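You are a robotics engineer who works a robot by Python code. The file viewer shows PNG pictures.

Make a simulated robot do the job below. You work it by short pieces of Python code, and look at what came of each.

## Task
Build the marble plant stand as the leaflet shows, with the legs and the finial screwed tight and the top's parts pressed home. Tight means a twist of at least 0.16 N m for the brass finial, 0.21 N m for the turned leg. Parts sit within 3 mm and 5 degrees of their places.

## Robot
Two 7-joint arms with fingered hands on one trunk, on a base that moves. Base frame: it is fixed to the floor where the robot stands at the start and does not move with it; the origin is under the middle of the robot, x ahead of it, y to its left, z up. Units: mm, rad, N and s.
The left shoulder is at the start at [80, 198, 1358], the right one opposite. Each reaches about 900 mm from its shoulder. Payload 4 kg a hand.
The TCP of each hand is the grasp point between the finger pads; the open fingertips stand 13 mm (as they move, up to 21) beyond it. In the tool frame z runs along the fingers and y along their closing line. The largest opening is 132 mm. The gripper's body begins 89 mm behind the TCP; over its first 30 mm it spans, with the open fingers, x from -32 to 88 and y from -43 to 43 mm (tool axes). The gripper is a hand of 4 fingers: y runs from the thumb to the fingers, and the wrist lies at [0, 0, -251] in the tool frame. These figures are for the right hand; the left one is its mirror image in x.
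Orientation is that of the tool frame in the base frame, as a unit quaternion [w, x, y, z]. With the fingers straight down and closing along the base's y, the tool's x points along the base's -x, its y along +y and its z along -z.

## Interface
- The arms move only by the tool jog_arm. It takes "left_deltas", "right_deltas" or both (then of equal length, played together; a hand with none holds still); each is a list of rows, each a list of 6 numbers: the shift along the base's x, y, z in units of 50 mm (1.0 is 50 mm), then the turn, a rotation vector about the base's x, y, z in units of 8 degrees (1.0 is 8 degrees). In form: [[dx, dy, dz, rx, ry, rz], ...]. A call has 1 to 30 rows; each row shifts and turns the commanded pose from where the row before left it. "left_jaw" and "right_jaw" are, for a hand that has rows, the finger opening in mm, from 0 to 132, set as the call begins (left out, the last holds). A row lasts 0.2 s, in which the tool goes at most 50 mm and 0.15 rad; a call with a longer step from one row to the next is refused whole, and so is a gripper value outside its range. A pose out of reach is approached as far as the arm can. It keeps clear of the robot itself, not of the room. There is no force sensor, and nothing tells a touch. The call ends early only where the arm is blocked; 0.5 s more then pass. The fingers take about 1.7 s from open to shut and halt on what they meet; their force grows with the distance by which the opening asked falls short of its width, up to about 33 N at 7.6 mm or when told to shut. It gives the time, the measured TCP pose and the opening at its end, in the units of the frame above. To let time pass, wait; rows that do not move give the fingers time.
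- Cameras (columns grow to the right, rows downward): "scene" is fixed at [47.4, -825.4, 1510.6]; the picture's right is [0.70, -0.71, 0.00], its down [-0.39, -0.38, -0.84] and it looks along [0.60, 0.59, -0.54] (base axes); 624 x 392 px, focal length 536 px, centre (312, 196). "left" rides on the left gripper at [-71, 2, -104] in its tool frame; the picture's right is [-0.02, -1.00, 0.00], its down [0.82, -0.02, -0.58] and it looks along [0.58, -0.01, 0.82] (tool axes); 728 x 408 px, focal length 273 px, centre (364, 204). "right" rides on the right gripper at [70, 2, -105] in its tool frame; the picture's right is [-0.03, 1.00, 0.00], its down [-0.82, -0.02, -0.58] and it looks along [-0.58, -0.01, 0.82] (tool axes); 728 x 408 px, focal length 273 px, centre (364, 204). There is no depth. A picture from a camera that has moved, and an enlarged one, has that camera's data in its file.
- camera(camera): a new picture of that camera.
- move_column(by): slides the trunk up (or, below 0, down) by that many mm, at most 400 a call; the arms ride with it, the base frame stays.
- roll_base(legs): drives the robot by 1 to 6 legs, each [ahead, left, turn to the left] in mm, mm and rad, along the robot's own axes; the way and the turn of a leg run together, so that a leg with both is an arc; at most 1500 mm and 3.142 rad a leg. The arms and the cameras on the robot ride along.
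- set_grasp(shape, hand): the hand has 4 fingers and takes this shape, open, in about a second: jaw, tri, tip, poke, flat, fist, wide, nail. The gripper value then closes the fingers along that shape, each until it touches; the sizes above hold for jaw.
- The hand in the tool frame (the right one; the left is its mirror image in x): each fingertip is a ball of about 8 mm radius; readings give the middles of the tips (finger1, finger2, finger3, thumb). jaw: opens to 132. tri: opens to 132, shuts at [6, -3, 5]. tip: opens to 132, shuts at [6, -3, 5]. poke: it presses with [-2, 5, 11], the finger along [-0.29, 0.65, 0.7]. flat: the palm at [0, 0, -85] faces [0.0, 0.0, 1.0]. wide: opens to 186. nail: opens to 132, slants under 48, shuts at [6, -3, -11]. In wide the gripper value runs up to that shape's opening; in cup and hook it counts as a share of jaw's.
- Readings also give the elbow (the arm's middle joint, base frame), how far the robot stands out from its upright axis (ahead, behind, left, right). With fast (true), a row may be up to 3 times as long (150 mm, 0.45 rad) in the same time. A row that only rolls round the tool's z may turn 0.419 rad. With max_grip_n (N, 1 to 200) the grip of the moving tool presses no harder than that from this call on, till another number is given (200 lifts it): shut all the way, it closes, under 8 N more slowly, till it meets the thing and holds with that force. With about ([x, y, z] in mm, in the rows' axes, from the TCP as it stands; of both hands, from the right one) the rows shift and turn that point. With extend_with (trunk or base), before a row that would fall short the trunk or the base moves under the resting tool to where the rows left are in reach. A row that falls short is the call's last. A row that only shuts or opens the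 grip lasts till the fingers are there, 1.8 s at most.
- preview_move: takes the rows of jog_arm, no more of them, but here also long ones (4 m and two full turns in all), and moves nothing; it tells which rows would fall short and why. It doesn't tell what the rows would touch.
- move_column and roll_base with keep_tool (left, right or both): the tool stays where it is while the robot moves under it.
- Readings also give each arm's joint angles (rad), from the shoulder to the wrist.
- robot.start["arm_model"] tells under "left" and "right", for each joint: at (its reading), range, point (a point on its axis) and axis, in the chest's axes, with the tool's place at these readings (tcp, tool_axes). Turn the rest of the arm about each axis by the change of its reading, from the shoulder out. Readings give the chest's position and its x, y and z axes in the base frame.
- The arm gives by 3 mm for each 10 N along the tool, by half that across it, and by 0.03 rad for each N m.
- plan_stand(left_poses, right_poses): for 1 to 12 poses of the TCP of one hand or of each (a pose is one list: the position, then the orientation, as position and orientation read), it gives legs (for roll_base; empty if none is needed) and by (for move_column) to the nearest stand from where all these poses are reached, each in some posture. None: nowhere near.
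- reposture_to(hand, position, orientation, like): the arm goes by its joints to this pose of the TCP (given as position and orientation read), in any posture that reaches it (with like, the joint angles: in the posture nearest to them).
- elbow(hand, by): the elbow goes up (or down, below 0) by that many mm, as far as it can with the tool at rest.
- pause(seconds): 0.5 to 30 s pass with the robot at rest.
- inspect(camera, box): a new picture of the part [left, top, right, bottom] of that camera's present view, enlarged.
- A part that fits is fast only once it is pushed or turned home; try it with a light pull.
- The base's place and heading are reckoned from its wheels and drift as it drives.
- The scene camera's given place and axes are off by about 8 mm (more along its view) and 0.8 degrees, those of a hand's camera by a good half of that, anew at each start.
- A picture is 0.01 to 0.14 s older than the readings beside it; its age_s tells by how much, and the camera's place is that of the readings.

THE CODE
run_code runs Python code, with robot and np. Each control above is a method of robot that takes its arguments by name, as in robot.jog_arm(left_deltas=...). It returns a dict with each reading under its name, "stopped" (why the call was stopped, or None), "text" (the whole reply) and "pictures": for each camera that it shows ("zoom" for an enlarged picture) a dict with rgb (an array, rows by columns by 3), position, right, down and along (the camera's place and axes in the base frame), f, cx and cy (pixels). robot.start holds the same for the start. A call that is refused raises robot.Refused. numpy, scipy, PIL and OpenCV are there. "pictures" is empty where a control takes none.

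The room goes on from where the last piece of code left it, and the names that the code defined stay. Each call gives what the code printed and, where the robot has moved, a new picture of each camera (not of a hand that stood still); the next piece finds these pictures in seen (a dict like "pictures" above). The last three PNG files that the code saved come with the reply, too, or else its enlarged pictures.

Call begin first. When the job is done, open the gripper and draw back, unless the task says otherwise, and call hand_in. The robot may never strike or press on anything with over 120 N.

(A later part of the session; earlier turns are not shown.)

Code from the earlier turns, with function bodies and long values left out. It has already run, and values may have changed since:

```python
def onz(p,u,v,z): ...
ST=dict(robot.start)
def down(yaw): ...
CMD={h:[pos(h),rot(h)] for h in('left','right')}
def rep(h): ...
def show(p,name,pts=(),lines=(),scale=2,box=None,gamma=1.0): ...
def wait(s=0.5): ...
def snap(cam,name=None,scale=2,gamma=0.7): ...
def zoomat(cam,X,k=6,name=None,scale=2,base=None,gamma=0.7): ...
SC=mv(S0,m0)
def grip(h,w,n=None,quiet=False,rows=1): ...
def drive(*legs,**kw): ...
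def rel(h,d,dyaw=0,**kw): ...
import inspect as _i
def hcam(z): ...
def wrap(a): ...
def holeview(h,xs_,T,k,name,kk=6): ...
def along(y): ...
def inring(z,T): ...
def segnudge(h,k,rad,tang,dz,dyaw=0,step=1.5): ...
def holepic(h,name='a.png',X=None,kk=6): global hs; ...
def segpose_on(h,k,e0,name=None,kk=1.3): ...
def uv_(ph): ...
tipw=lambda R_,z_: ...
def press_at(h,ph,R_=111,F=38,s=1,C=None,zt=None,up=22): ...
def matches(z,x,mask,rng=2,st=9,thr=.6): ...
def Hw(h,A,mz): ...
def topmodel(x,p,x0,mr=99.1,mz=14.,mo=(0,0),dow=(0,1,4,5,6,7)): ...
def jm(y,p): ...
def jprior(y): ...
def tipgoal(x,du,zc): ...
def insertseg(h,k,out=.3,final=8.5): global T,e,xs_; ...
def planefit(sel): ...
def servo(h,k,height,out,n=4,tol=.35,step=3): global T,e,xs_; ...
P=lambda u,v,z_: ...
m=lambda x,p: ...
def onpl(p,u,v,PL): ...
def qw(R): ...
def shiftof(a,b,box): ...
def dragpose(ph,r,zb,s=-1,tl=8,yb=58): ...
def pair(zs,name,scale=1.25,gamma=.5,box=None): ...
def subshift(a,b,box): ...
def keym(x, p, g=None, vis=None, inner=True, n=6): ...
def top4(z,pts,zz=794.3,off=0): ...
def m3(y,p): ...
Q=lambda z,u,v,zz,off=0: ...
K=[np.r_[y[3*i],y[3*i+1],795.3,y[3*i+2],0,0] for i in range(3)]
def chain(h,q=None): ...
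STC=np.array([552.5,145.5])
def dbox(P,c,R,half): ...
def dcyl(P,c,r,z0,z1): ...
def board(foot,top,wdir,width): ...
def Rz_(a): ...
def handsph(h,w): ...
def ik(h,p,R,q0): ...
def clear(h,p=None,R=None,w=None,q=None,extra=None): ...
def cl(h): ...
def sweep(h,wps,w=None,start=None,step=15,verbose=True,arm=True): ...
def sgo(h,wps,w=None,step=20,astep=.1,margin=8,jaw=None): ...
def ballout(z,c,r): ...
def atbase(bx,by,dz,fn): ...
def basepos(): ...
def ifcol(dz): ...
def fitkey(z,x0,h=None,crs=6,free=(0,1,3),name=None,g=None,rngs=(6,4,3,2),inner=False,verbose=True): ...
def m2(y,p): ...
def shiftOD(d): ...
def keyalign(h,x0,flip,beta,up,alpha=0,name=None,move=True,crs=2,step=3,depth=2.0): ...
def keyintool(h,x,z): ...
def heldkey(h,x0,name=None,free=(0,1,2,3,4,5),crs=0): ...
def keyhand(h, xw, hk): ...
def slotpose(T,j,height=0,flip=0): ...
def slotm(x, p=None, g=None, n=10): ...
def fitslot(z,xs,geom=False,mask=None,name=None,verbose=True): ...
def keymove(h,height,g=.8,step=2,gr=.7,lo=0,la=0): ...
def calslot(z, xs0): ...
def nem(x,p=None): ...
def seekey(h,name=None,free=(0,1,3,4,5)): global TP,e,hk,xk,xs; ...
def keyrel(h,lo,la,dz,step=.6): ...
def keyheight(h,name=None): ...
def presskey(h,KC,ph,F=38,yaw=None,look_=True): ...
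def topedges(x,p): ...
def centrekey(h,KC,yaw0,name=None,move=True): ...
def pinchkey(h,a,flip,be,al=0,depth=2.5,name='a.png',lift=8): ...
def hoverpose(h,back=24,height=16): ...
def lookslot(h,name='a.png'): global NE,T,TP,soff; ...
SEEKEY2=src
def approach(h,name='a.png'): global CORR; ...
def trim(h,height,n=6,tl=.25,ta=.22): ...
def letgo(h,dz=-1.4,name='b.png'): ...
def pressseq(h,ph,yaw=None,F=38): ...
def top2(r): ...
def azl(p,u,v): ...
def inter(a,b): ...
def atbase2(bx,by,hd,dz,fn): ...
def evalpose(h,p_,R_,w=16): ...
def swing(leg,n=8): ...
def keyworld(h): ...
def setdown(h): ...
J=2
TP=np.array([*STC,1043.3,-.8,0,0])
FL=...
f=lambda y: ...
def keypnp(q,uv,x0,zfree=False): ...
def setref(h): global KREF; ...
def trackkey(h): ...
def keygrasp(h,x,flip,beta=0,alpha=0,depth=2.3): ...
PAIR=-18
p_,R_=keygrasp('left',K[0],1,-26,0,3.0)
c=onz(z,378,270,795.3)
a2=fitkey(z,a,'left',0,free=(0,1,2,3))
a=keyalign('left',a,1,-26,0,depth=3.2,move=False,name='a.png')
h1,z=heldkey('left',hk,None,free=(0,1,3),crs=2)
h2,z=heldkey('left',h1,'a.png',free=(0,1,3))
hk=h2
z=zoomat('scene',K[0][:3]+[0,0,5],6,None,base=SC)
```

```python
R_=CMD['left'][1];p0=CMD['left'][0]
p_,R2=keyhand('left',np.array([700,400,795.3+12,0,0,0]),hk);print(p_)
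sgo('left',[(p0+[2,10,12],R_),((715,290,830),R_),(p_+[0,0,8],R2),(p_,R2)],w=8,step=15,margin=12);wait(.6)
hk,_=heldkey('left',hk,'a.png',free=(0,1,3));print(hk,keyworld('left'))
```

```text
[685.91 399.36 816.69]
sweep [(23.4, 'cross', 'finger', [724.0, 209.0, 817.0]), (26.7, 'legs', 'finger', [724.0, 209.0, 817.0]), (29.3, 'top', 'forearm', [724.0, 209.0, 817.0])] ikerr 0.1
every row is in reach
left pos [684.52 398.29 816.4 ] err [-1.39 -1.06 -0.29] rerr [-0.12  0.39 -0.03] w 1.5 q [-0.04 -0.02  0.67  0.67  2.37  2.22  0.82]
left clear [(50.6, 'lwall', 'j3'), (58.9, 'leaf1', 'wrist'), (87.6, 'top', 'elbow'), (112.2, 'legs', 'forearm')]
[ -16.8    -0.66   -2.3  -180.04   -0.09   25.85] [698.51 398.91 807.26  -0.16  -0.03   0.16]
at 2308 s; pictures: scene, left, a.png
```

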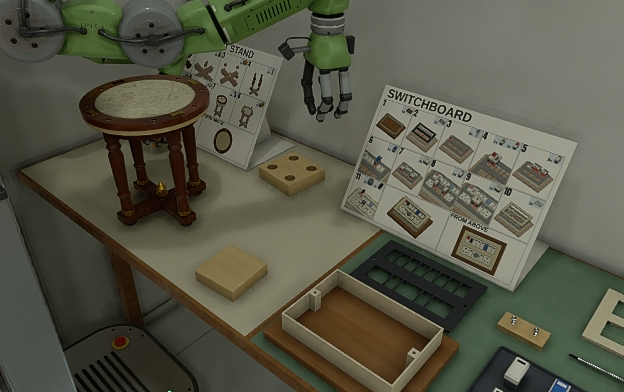

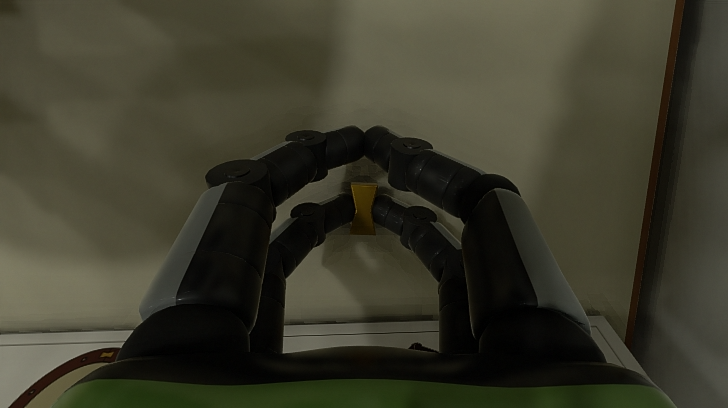

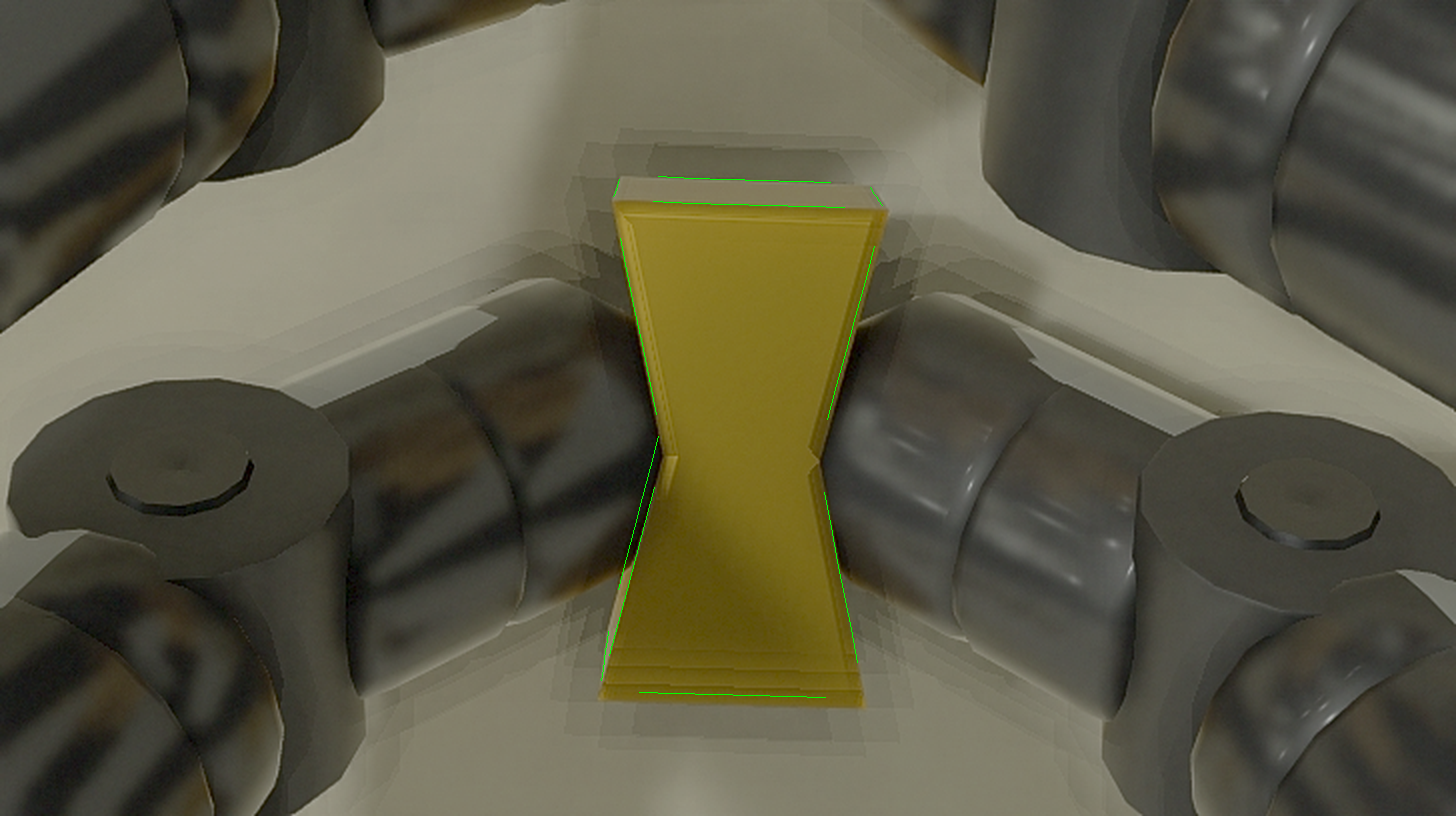

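```python
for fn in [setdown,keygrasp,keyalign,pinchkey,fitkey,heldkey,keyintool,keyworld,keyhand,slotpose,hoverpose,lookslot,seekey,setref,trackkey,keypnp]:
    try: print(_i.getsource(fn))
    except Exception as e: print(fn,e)
print(PAIR,hk,FL,J,TP)
rep('left');rep('right');print(basepos())
```

```text
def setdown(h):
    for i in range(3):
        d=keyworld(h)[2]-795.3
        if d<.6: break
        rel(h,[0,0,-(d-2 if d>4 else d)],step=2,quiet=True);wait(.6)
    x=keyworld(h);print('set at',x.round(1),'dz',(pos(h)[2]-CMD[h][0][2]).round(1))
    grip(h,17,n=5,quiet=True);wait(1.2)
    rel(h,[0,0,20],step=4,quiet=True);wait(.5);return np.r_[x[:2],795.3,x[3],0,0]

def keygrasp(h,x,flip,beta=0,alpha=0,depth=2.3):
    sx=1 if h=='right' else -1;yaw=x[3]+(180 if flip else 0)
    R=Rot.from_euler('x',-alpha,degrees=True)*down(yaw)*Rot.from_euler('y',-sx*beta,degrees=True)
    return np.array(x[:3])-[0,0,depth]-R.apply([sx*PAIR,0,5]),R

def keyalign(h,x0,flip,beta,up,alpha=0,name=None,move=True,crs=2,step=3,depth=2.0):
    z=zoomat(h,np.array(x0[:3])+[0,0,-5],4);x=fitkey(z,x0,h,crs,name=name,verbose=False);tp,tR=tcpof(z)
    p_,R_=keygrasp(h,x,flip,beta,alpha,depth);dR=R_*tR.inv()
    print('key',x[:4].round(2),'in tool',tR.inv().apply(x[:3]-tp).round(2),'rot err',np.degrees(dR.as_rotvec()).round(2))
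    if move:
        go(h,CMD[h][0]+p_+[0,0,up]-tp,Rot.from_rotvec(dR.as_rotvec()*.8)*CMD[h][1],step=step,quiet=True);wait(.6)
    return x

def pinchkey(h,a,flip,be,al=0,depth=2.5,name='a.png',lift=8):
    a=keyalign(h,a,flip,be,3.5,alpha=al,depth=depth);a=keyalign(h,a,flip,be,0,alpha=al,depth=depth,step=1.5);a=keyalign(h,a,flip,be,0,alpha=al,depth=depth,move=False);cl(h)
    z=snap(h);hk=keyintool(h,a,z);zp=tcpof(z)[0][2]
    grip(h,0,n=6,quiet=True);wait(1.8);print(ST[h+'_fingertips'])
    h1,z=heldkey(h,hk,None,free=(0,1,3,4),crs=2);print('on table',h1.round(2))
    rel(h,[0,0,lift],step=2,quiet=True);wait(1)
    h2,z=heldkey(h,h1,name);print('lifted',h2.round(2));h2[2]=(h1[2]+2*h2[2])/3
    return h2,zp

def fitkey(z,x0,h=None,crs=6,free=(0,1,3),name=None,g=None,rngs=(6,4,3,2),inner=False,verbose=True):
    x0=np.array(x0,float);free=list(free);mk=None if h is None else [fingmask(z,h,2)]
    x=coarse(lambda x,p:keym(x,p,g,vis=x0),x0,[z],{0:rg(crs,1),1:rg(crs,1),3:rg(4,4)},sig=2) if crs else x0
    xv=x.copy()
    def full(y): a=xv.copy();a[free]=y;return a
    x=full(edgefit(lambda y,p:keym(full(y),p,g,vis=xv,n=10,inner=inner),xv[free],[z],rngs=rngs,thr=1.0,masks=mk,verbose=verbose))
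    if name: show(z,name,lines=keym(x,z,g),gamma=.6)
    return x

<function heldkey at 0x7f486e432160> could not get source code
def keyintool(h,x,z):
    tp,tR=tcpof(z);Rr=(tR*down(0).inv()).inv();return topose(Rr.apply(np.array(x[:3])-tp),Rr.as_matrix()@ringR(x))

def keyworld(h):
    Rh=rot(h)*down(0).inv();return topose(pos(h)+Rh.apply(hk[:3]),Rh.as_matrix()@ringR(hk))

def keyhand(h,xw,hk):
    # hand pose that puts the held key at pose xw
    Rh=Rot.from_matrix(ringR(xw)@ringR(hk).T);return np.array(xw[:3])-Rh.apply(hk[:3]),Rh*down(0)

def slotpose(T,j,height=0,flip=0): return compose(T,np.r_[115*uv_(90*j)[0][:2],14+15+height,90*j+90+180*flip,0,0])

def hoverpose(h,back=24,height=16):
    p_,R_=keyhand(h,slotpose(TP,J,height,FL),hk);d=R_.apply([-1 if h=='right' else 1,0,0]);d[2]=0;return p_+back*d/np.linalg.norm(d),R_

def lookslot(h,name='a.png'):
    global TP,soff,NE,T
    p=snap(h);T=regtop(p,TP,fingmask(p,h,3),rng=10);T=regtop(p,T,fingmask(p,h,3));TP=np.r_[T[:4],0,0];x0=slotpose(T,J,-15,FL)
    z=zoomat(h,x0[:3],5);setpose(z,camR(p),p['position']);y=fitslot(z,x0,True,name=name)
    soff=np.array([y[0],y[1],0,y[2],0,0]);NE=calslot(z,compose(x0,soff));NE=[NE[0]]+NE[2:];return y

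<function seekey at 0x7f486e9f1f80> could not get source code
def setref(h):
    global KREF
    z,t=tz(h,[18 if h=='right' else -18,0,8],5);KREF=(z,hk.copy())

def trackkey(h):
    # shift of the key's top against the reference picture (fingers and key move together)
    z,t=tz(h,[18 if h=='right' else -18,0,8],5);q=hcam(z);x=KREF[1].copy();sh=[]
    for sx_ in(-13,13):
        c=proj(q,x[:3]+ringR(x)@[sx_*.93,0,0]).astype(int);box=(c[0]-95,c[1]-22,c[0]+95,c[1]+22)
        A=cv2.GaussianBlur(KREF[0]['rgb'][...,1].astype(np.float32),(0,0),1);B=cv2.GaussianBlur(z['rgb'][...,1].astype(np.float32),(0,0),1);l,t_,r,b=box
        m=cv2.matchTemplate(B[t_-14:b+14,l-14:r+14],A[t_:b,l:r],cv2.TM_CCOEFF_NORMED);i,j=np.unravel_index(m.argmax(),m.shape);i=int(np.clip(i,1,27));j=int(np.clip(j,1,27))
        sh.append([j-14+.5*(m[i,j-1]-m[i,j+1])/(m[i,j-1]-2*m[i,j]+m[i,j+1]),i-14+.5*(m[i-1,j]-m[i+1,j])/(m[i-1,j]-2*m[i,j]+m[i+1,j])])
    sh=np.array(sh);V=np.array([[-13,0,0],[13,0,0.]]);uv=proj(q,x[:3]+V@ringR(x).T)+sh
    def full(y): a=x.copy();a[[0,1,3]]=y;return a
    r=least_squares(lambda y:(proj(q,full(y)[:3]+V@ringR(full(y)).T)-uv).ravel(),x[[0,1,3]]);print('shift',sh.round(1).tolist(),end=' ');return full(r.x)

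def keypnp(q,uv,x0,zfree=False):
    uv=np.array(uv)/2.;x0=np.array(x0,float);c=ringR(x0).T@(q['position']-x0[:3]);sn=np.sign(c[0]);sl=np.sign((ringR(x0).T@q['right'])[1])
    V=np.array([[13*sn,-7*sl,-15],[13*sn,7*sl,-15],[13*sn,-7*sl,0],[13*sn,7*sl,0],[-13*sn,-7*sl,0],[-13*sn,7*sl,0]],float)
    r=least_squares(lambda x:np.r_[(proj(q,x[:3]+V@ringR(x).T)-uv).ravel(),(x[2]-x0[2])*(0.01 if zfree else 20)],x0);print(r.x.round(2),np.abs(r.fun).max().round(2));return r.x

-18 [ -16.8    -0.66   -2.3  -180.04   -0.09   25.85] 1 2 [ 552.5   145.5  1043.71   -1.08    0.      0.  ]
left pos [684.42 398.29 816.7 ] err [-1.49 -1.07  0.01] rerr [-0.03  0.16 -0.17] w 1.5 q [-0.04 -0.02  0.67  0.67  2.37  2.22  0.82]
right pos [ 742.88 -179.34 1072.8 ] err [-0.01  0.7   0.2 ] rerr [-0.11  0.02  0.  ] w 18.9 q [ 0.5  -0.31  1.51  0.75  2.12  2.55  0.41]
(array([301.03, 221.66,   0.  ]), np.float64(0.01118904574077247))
at 2308 s; pictures: none, as the robot has not moved
```

```python
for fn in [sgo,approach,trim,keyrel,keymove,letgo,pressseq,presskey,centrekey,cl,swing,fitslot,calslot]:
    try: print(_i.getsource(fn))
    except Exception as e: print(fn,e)
print(SEEKEY2)
a=setdown('left');print(a);rep('left')
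```

```text
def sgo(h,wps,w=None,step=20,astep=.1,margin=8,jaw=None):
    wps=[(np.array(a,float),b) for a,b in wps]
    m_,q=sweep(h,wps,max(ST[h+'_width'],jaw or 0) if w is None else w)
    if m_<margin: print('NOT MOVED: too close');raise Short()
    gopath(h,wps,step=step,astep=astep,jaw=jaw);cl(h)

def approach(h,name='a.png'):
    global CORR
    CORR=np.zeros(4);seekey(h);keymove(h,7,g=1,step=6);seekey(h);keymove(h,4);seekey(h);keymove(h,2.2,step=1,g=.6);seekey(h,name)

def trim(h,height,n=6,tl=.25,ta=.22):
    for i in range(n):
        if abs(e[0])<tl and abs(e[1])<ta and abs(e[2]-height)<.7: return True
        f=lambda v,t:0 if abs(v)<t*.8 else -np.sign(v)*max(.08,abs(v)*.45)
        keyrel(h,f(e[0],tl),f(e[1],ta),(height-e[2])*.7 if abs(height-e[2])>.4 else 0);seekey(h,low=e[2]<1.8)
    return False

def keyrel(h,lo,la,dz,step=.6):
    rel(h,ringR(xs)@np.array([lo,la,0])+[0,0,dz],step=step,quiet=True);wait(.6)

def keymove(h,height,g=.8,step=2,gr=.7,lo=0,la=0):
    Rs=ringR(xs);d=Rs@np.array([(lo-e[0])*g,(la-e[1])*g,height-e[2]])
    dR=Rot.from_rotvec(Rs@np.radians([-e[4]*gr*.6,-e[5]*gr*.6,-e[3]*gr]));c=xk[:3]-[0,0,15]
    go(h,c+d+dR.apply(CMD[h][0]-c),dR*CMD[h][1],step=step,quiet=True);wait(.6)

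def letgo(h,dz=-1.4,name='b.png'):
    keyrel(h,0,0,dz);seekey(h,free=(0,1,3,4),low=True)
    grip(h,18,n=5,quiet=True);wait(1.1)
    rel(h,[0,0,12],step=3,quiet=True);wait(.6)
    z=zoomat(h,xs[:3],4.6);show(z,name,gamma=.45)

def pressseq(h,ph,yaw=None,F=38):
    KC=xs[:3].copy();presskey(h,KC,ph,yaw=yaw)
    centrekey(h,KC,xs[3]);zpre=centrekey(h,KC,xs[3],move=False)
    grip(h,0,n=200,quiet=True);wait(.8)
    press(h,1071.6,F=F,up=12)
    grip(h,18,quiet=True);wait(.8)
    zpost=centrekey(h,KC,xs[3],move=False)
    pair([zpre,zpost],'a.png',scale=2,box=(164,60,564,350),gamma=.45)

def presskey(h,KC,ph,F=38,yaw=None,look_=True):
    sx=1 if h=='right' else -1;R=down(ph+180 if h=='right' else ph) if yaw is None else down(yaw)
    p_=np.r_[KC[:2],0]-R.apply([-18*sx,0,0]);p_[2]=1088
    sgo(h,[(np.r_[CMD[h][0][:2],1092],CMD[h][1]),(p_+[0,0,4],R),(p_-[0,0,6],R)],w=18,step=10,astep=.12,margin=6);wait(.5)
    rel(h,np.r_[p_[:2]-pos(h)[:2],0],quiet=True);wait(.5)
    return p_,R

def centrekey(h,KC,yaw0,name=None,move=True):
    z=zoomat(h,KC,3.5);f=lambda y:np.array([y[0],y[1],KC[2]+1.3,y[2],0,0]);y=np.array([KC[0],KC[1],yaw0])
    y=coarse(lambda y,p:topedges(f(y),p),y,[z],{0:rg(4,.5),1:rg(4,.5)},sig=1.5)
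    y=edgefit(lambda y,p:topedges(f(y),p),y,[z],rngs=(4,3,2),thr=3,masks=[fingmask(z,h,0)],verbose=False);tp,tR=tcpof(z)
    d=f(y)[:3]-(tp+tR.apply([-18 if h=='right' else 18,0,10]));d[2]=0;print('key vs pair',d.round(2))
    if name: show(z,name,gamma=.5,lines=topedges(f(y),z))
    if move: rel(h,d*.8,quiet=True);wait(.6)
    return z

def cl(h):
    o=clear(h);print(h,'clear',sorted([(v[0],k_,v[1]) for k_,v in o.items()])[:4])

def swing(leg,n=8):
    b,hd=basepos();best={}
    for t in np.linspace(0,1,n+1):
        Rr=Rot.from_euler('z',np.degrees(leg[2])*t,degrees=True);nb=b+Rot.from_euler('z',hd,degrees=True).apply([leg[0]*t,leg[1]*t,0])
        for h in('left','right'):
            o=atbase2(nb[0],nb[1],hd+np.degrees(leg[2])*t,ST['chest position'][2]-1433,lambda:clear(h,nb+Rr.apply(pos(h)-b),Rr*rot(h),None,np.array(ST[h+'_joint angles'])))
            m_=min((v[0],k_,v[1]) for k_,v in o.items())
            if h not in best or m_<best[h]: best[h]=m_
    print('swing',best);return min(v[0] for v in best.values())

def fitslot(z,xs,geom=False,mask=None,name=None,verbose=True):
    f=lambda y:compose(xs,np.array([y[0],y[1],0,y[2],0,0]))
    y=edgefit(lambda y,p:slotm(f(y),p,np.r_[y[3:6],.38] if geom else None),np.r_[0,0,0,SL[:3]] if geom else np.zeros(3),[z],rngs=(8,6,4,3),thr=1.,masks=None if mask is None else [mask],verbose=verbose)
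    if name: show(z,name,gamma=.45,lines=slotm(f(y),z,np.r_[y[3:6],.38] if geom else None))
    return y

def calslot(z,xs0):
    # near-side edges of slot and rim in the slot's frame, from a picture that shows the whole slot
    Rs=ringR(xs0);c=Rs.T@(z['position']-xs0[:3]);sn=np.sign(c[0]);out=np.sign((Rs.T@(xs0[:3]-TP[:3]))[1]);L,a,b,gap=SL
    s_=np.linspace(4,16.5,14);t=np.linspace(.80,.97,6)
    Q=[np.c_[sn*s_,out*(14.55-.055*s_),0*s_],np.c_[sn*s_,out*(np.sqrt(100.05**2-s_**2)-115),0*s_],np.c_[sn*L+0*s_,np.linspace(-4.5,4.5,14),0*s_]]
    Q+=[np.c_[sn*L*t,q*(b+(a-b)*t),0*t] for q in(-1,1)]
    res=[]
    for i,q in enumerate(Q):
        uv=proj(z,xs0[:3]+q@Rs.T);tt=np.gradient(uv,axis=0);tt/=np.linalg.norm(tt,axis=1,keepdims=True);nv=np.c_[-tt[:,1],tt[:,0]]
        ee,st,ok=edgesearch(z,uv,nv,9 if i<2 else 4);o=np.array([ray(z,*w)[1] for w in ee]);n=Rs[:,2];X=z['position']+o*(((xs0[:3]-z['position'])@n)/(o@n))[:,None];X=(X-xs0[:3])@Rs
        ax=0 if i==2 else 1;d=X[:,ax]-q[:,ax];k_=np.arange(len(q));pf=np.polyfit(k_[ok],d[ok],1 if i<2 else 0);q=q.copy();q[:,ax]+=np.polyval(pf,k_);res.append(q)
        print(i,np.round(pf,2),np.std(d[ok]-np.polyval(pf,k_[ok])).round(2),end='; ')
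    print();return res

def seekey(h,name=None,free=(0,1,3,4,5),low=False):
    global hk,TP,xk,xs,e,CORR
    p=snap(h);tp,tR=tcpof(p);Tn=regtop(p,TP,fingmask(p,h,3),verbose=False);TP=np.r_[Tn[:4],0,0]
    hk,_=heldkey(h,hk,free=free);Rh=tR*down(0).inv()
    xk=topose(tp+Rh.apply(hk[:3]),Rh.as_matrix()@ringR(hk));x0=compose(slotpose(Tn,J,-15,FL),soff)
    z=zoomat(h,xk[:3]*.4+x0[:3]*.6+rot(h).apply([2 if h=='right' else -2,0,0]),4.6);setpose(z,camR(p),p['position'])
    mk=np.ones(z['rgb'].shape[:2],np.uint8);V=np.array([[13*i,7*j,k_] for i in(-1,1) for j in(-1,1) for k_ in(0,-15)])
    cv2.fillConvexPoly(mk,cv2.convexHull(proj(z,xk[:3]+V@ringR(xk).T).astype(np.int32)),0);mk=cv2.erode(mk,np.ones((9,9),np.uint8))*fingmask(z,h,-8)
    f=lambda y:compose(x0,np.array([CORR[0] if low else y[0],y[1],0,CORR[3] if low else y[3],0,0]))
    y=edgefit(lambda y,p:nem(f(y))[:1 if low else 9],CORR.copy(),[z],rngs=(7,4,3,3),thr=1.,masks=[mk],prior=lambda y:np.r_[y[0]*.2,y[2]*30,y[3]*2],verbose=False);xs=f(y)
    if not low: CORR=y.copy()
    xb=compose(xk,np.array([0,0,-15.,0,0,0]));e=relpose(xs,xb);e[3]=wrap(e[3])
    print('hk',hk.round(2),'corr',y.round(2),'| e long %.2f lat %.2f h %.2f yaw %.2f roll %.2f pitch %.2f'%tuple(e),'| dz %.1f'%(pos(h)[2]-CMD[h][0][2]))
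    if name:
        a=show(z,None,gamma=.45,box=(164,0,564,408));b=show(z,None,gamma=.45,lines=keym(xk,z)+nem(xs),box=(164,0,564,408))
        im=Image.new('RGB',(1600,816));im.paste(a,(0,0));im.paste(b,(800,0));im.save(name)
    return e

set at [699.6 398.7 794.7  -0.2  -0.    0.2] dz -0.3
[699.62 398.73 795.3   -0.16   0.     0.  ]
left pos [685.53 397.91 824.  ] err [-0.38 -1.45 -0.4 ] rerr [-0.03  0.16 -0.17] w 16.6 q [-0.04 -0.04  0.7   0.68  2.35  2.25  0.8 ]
at 2317 s; pictures: scene, left
```

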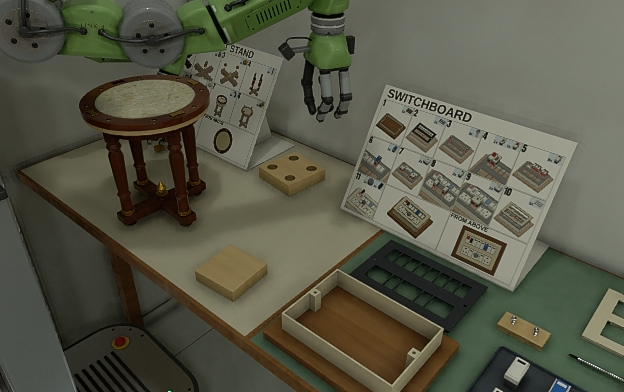

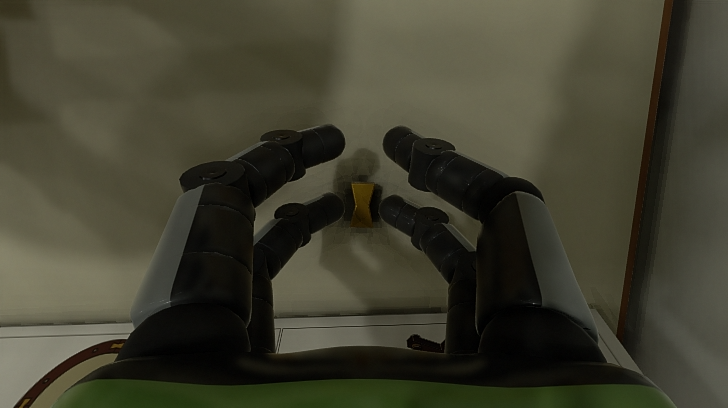

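```python
PAIR=18
p_,R_=keygrasp('left',a,1,6,0,2.0);print(p_,R_.as_quat(), np.degrees((R_*CMD['left'][1].inv()).as_rotvec()))
sgo('left',[(CMD['left'][0]+[0,0,14],CMD['left'][1]),(p_+[0,0,26],R_)],step=8,astep=.06,margin=12,jaw=18);wait(.6)
a=keyalign('left',a,1,6,11,depth=2.0,name='a.png',crs=6);rep('left')
```

```text
[717.   398.68 800.15] [-1.    0.   -0.05 -0.  ] [  0.06 -31.85  -0.2 ]
sweep [(43.2, 'lwall', 'j3', [717.0, 399.0, 826.0]), (46.1, 'leaf1', 'finger', [717.0, 399.0, 826.0]), (87.3, 'top', 'forearm', [717.0, 399.0, 826.0])] ikerr 0.0
every row is in reach
left pos [717.53 398.03 827.1 ] err [ 0.54 -0.65  0.95] rerr [-0.41  0.27  0.15] w 17.5 q [-0.05 -0.43  0.7   1.26  2.62  1.7   1.11]
left clear [(43.3, 'lwall', 'j3'), (46.1, 'leaf1', 'finger'), (88.5, 'top', 'forearm'), (101.7, 'legs', 'forearm')]
key [701.75 398.94 795.3   -0.44] in tool [-19.63  -0.18  29.02] rot err [ 0.39 -0.04 -0.39]
left pos [718.04 397.54 811.7 ] err [ 0.18 -0.99  0.59] rerr [-0.24 -0.04 -0.09] w 17.5 q [-0.06 -0.41  0.66  1.23  2.64  1.65  1.13]
at 2323 s; pictures: scene, left, a.png
```

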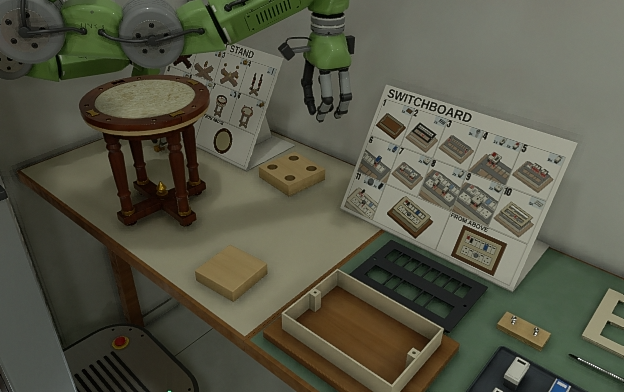

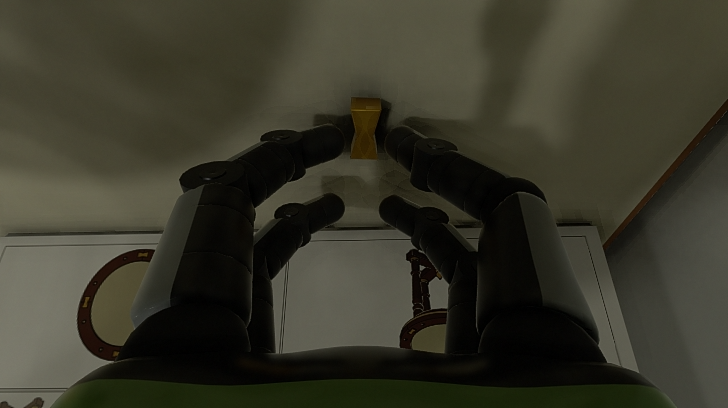

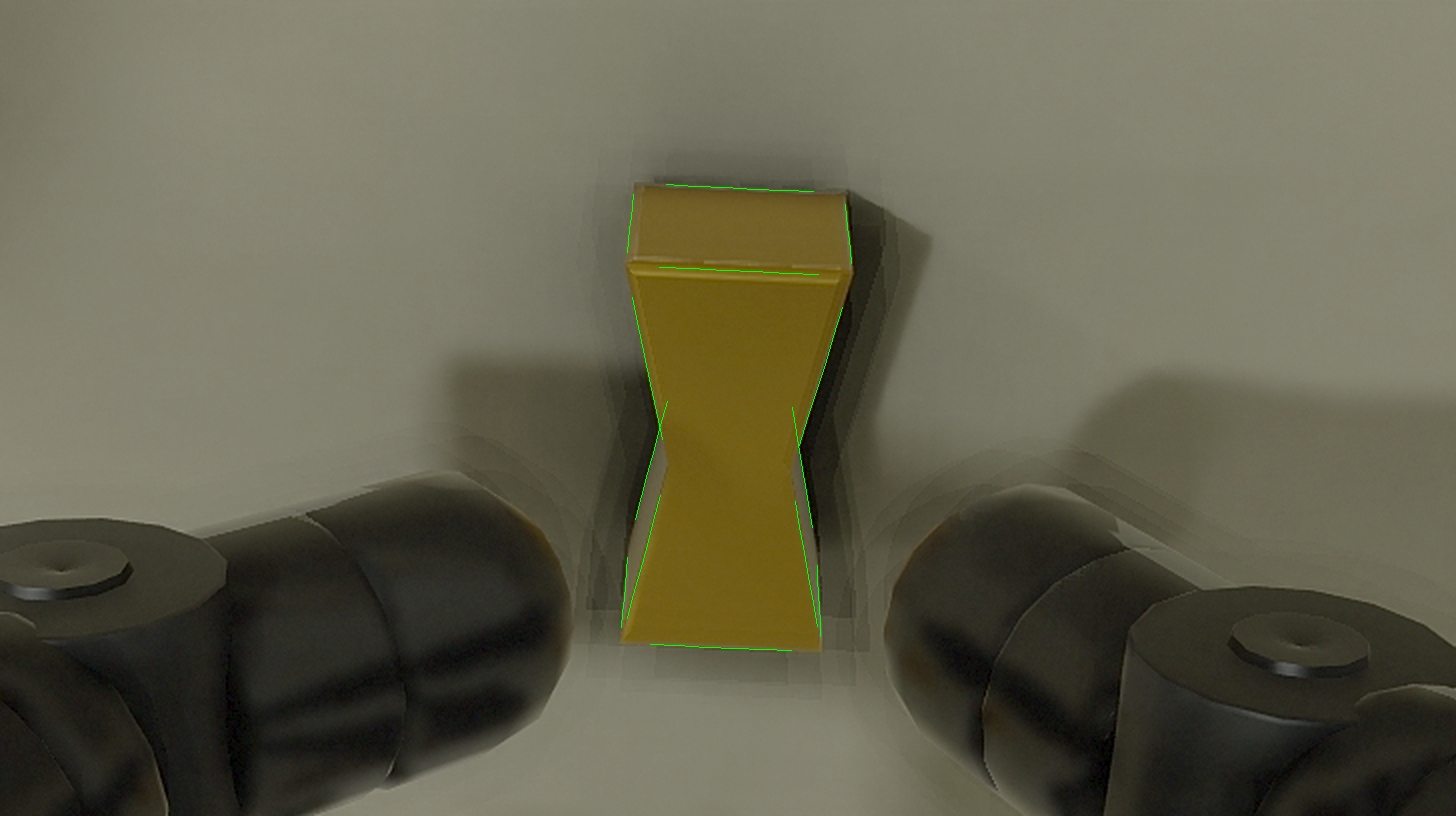

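```python
hk,zp=pinchkey('left',a,1,6,0,depth=1.9);print(hk,zp);rep('left')
```

```text
key [701.68 397.47 795.3   -0.4 ] in tool [-18.76  -0.05  13.79] rot err [0.07 0.02 0.17]
key [701.3  398.68 795.3    0.13] in tool [-16.86   0.31   8.53] rot err [-0.01  0.08  0.65]
key [702.   397.46 795.3   -0.09] in tool [-18.69  -0.36   3.18] rot err [-0.03  0.05 -0.12]
left clear [(31.6, 'leaf1', 'finger'), (43.8, 'lwall', 'j3'), (85.3, 'top', 'forearm'), (92.5, 'legs', 'forearm')]
[[-17.9, 9.5, 4.3], [18.2, 6.1, 5.4], [18.3, -6.7, 5.8], [-19.5, -10.6, 4.7]]
on table [ 18.08   0.03  -3.18 180.18  -0.58  -6.05]
lifted [ 18.5    0.38  -1.97 180.53  -0.81  -8.13]
[ 18.5    0.38  -2.38 180.53  -0.81  -8.13] 800.4325432380023
left pos [719.13 398.25 806.6 ] err [-0.41 -0.23  0.04] rerr [-0.42 -0.01 -0.29] w 1.3 q [-0.06 -0.39  0.65  1.22  2.65  1.63  1.14]
at 2331 s; pictures: scene, left, a.png
```

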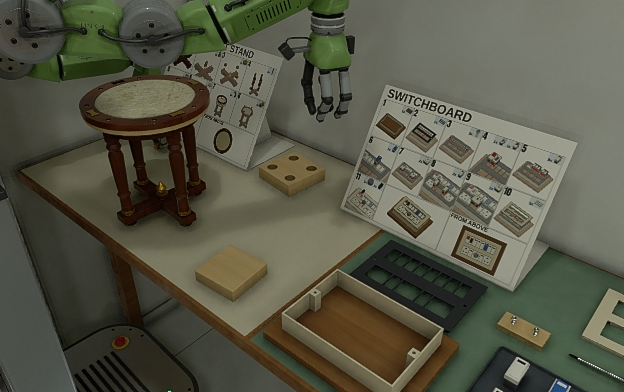

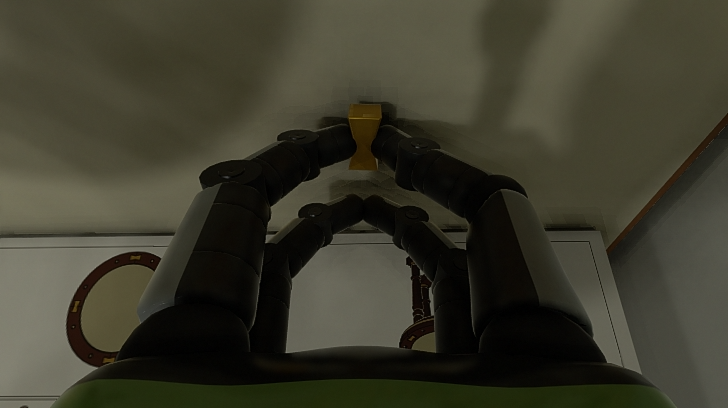

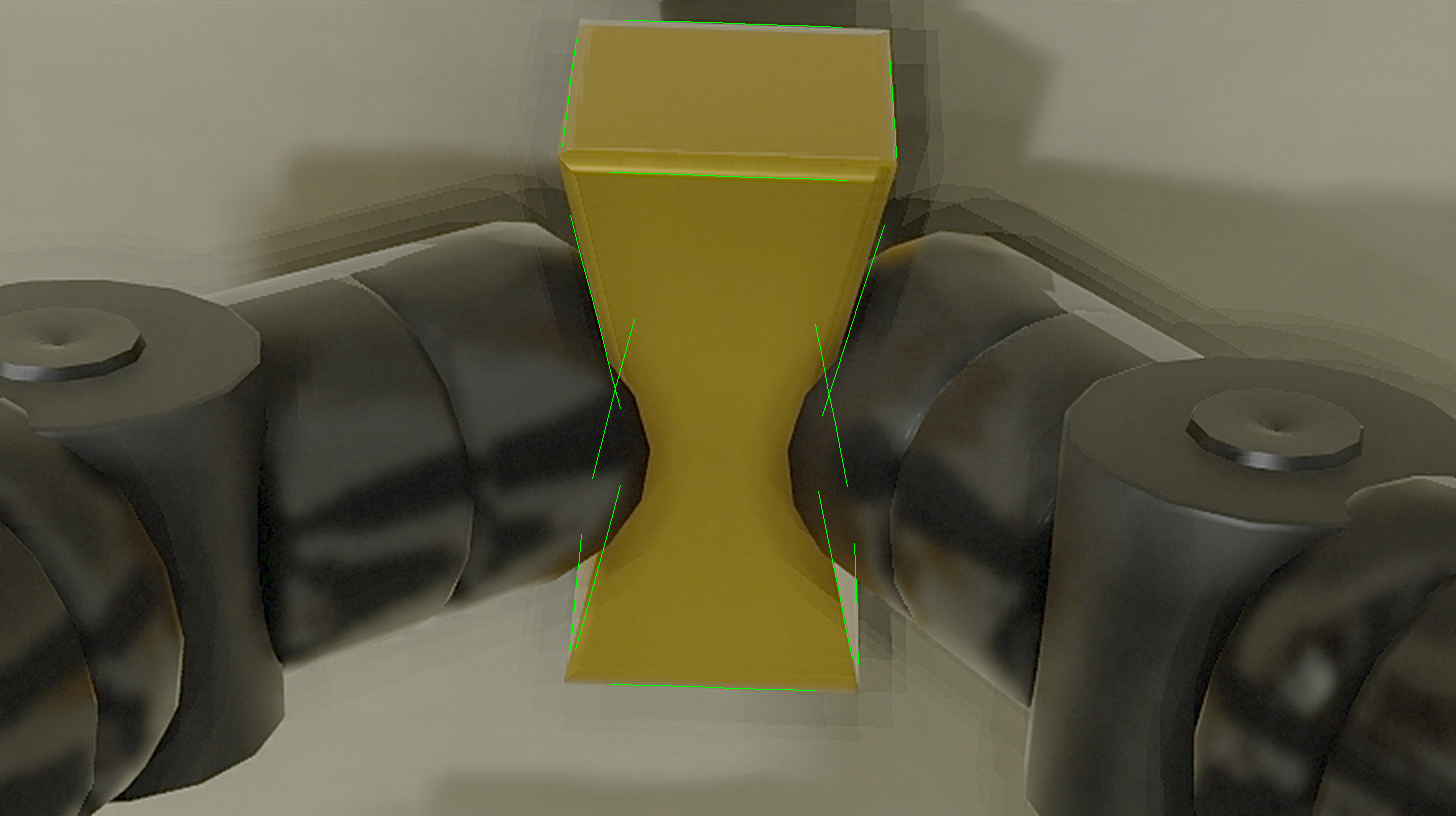

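```python
h1,z=heldkey('left',hk,None);print(h1.round(2))
q=hcam(z)
uv=[(580,20),(889,29),(559,152),(897,160),(565,682),(858,691)]
hz=keypnp(q,uv,hk,True);hk2=keypnp(q,uv,np.r_[hk[:2],-2.8,hk[3:]])
show(z,'a.png',lines=keym(hk2,q),gamma=.6)
J=1;TP=np.array([*STC,1043.3,-.8,0,0])
for fl in(0,1):
    p_,R_=keyhand('left',slotpose(TP,J,16,fl),hk2);print(fl,p_,R_.apply([-1,0,0]).round(2),R_.apply([0,0,1]).round(2))
```

```text
[ 18.5    0.38  -1.97 180.54  -0.87  -8.12]
[ 19.     0.43  -2.02 180.52  -1.09  -4.86] 0.9
[ 18.74   0.42  -2.78 180.52  -1.09  -4.76] 1.42
0 [ 535.66  260.43 1092.62] [ 1.   -0.02 -0.08] [-0.08  0.02 -1.  ]
1 [ 572.55  260.55 1092.62] [-1.    0.02 -0.08] [ 0.08 -0.02 -1.  ]
at 2331 s; pictures: a.png
```

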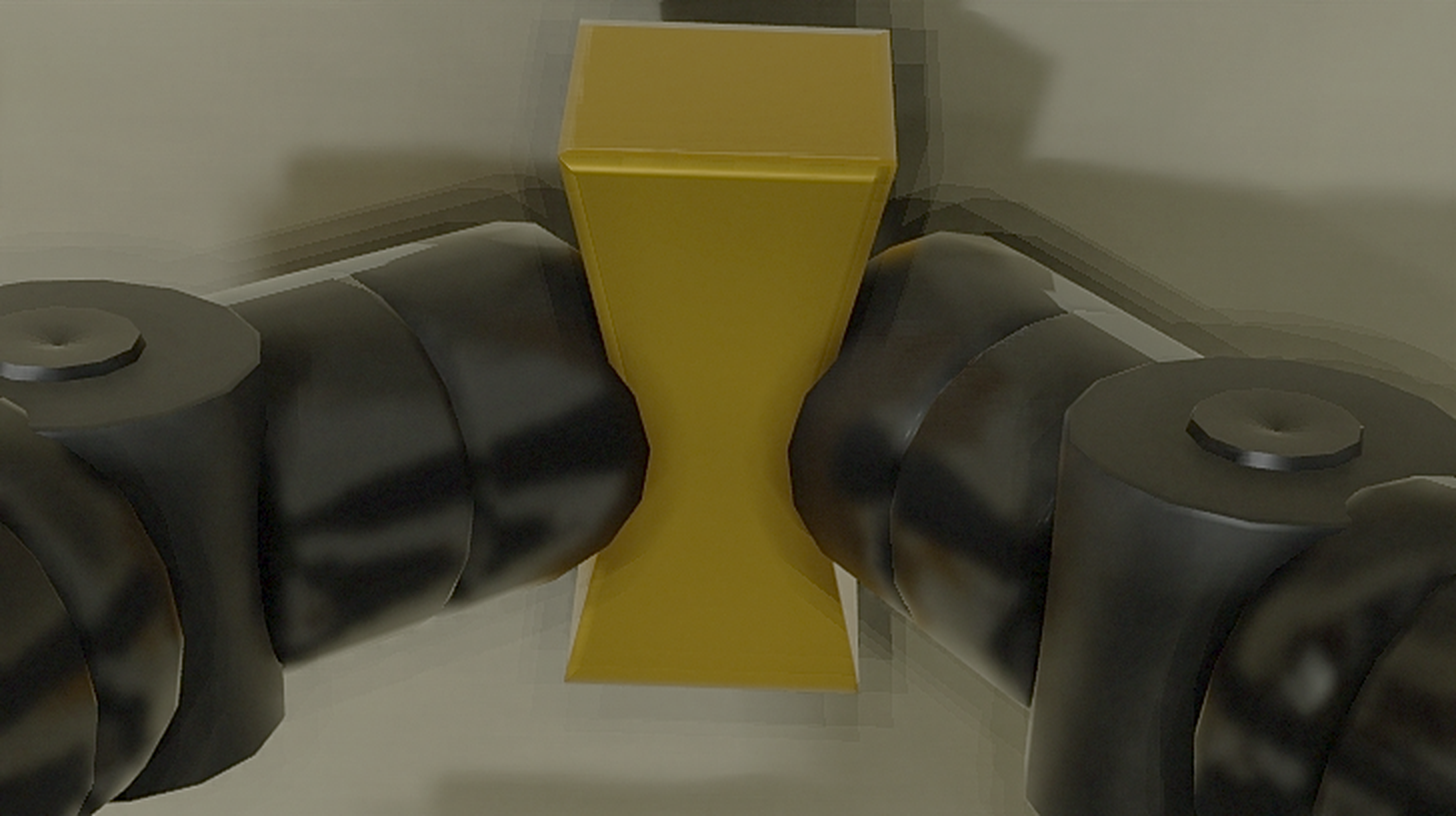

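```python
hk=np.array([18.85,.42,-2.4,180.52,-1.09,-4.9]);FL=1;setref('left')
ph_,Rh_=hoverpose('left');print(ph_)
pk,Rk=keyhand('left',slotpose(TP,J,0,FL),hk)
pp=np.r_[slotpose(TP,J,0,FL)[:2],1085]-down(89.2).apply([18,0,0])
for bx,by in[(60,150),(60,200),(30,150),(90,120),(60,100),(20,100),(40,200)]:
    print(bx,by)
    for nm,p_,R_ in[('hover',ph_+[0,0,12],Rh_),('ins',pk,Rk),('press',pp,down(89.2)),('press180',np.r_[572,260,1085],down(179.2))]:
        print('  ',nm,atbase2(bx,by,0,-3,lambda:evalpose('left',p_,R_,18)))
```

```text
[ 596.68  260.01 1092.29]
60 150
   hover (0.0, [(30.2, 'top', 'finger'), (78.7, 'legs', 'finger'), (110.0, 'lwall', 'j3'), (277.0, 'cross', 'finger')], array([-0.19, -0.  ,  1.1 ,  1.05,  1.85,  2.86,  0.44]))
   ins (0.0, [(2.2, 'top', 'finger'), (50.0, 'legs', 'finger'), (106.9, 'lwall', 'j3'), (249.0, 'cross', 'finger')], array([-0.2 , -0.08,  1.  ,  1.22,  1.85,  2.86,  0.45]))
   press (0.0, [(12.5, 'top', 'finger'), (60.5, 'legs', 'finger'), (100.9, 'lwall', 'j3'), (259.5, 'cross', 'finger')], array([-0.17, -0.26,  1.45,  0.82,  2.  ,  2.69, -0.99]))
   press180 (0.0, [(12.5, 'top', 'finger'), (60.5, 'legs', 'finger'), (106.6, 'lwall', 'j3'), (259.5, 'cross', 'finger')], array([-0.2 , -0.09,  1.22,  0.93,  1.84,  2.86,  0.46]))
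60 200
   hover (0.0, [(30.2, 'top', 'finger'), (64.9, 'lwall', 'j3'), (78.7, 'legs', 'finger'), (277.0, 'cross', 'finger')], array([-0.3 ,  0.07,  1.03,  1.05,  1.84,  2.86,  0.54]))
   ins (0.0, [(2.2, 'top', 'finger'), (50.0, 'legs', 'finger'), (60.6, 'lwall', 'j3'), (249.0, 'cross', 'finger')], array([-0.31, -0.01,  0.93,  1.22,  1.84,  2.86,  0.56]))
   press (0.0, [(12.5, 'top', 'finger'), (50.6, 'lwall', 'j3'), (60.5, 'legs', 'finger'), (259.5, 'cross', 'finger')], array([-0.28, -0.19,  1.39,  0.81,  1.99,  2.7 , -0.88]))
   press180 (0.0, [(12.5, 'top', 'finger'), (60.2, 'lwall', 'j3'), (60.5, 'legs', 'finger'), (259.5, 'cross', 'finger')], array([-0.31, -0.01,  1.15,  0.92,  1.85,  2.86,  0.57]))
30 150
   hover (0.0, [(30.2, 'top', 'finger'), (78.7, 'legs', 'finger'), (115.2, 'lwall', 'j3'), (277.0, 'cross', 'finger')], array([-0.18,  0.18,  0.9 ,  1.06,  1.85,  2.86,  0.43]))
   ins (0.0, [(2.2, 'top', 'finger'), (50.0, 'legs', 'finger'), (112.3, 'lwall', 'j3'), (249.0, 'cross', 'finger')], array([-0.18,  0.1 ,  0.83,  1.23,  1.85,  2.86,  0.44]))
   press (0.0, [(12.5, 'top', 'finger'), (60.5, 'legs', 'finger'), (105.4, 'lwall', 'j3'), (259.5, 'cross', 'finger')], array([-0.15, -0.09,  1.33,  0.76,  2.03,  2.66, -0.97]))
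   press180 (0.0, [(12.5, 'top', 'finger'), (60.5, 'legs', 'finger'), (112.1, 'lwall', 'j3'), (259.5, 'cross', 'finger')], array([-0.19,  0.09,  1.05,  0.93,  1.84,  2.86,  0.45]))
90 120
   hover (0.0, [(30.2, 'top', 'finger'), (78.7, 'legs', 'finger'), (135.3, 'lwall', 'j3'), (277.0, 'cross', 'finger')], array([-0.13, -0.2 ,  1.28,  1.07,  1.86,  2.86,  0.39]))
   ins (0.0, [(2.2, 'top', 'finger'), (50.0, 'legs', 'finger'), (133.0, 'lwall', 'j3'), (249.0, 'cross', 'finger')], array([-0.14, -0.27,  1.16,  1.26,  1.86,  2.86,  0.39]))
   press (0.0, [(12.5, 'top', 'finger'), (60.5, 'legs', 'finger'), (130.3, 'lwall', 'j3'), (259.5, 'cross', 'finger')], array([-0.1 , -0.45,  1.56,  0.9 ,  1.98,  2.71, -1.07]))
   press180 (0.0, [(12.5, 'top', 'finger'), (60.5, 'legs', 'finger'), (132.2, 'lwall', 'j3'), (259.5, 'cross', 'finger')], array([-0.14, -0.29,  1.38,  0.96,  1.84,  2.86,  0.4 ]))
60 100
   hover (0.0, [(30.2, 'top', 'finger'), (78.7, 'legs', 'finger'), (158.7, 'lwall', 'j3'), (277.0, 'cross', 'finger')], array([-0.07, -0.04,  1.14,  1.05,  1.86,  2.86,  0.33]))
   ins (0.0, [(2.2, 'top', 'finger'), (50.0, 'legs', 'finger'), (157.1, 'lwall', 'j3'), (249.0, 'cross', 'finger')], array([-0.08, -0.12,  1.04,  1.23,  1.86,  2.86,  0.34]))
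   press (0.0, [(12.5, 'top', 'finger'), (60.5, 'legs', 'finger'), (155.0, 'lwall', 'j3'), (259.5, 'cross', 'finger')], array([-0.05, -0.29,  1.49,  0.81,  2.01,  2.68, -1.1 ]))
   press180 (0.0, [(12.5, 'top', 'finger'), (60.5, 'legs', 'finger'), (156.7, 'lwall', 'j3'), (259.5, 'cross', 'finger')], array([-0.09, -0.13,  1.26,  0.93,  1.84,  2.86,  0.35]))
20 100
   hover (0.0, [(30.2, 'top', 'finger'), (78.7, 'legs', 'finger'), (161.6, 'lwall', 'j3'), (277.0, 'cross', 'finger')], array([-0.07,  0.2 ,  0.88,  1.07,  1.86,  2.86,  0.33]))
   ins (0.0, [(2.2, 'top', 'finger'), (50.0, 'legs', 'finger'), (160.0, 'lwall', 'j3'), (249.0, 'cross', 'finger')], array([-0.07,  0.12,  0.8 ,  1.23,  1.86,  2.86,  0.33]))
   press (0.0, [(12.5, 'top', 'finger'), (60.5, 'legs', 'finger'), (156.6, 'lwall', 'j3'), (259.5, 'cross', 'finger')], array([-0.04, -0.07,  1.33,  0.73,  2.05,  2.63, -1.06]))
   press180 (0.0, [(12.5, 'top', 'finger'), (60.5, 'legs', 'finger'), (160.0, 'lwall', 'j3'), (259.5, 'cross', 'finger')], array([-0.08,  0.11,  1.02,  0.93,  1.84,  2.86,  0.34]))
40 200
   hover (0.0, [(30.2, 'top', 'finger'), (70.1, 'lwall', 'j3'), (78.7, 'legs', 'finger'), (277.0, 'cross', 'finger')], array([-0.28,  0.19,  0.89,  1.07,  1.84,  2.86,  0.53]))
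   ins (0.0, [(2.2, 'top', 'finger'), (50.0, 'legs', 'finger'), (66.1, 'lwall', 'j3'), (249.0, 'cross', 'finger')], array([-0.3 ,  0.11,  0.81,  1.23,  1.84,  2.86,  0.55]))
   press (0.0, [(12.5, 'top', 'finger'), (55.4, 'lwall', 'j3'), (60.5, 'legs', 'finger'), (259.5, 'cross', 'finger')], array([-0.27, -0.08,  1.31,  0.78,  2.01,  2.68, -0.88]))
   press180 (0.0, [(12.5, 'top', 'finger'), (60.5, 'legs', 'finger'), (65.7, 'lwall', 'j3'), (259.5, 'cross', 'finger')], array([-0.3 ,  0.1 ,  1.03,  0.93,  1.85,  2.86,  0.56]))
at 2331 s; pictures: 3605_zoom.png
```

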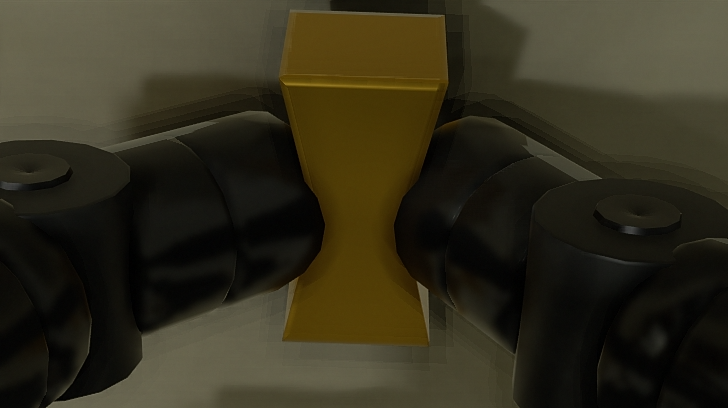

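```python
R0=CMD['left'][1]
sgo('left',[([715,402,850],R0),([710,410,975],R0)],step=14,margin=20)
rep('left')
if swing([-140,0,0])>25: drive([-140,0,0])
rep('left');rep('right');print(basepos());cl('left');cl('right')
```

```text
sweep [(42.3, 'lwall', 'j3', [714.0, 404.0, 878.0]), (43.3, 'leaf1', 'finger', [718.0, 400.0, 821.0]), (86.3, 'top', 'forearm', [718.0, 400.0, 821.0])] ikerr 0.0
every row is in reach
left pos [711.77 408.14 977.4 ] err [ 1.77 -1.86  2.4 ] rerr [-0.42 -0.01 -0.29] w 1.3 q [-0.03 -0.66  1.12  1.43  2.34  2.23  0.8 ]
left clear [(42.5, 'lwall', 'j3'), (116.3, 'top', 'finger'), (123.8, 'leaf1', 'finger'), (135.7, 'legs', 'cam')]
left pos [711.77 408.14 977.4 ] err [ 1.77 -1.86  2.4 ] rerr [-0.42 -0.01 -0.29] w 1.3 q [-0.03 -0.66  1.12  1.43  2.34  2.23  0.8 ]
swing {'left': (35.1, 'lwall', 'j3'), 'right': (127.7, 'top', 'elbow')}
None [163.5, 210.4, -0.027] [167.9, 212.7, 1433.6] [494.0, 275.0, 275.0, 461.0]
left pos [570.16 407.54 978.  ] err [0. 0. 0.] rerr [0. 0. 0.] w 1.3 q [-0.02 -0.67  1.12  1.43  2.34  2.23  0.8 ]
right pos [ 600.16 -178.65 1074.1 ] err [0. 0. 0.] rerr [0. 0. 0.] w 18.9 q [ 0.5  -0.31  1.51  0.75  2.12  2.55  0.41]
(array([155.28, 217.6 ,   0.  ]), np.float64(-0.619064528903133))
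left clear [(36.5, 'lwall', 'j3'), (72.9, 'legs', 'finger'), (76.5, 'top', 'finger'), (186.7, 'cross', 'finger')]
right clear [(146.8, 'top', 'finger'), (163.0, 'legs', 'finger'), (239.9, 'swbox', 'finger'), (250.8, 'mblock', 'finger')]
at 2336 s; pictures: scene, right, left
```

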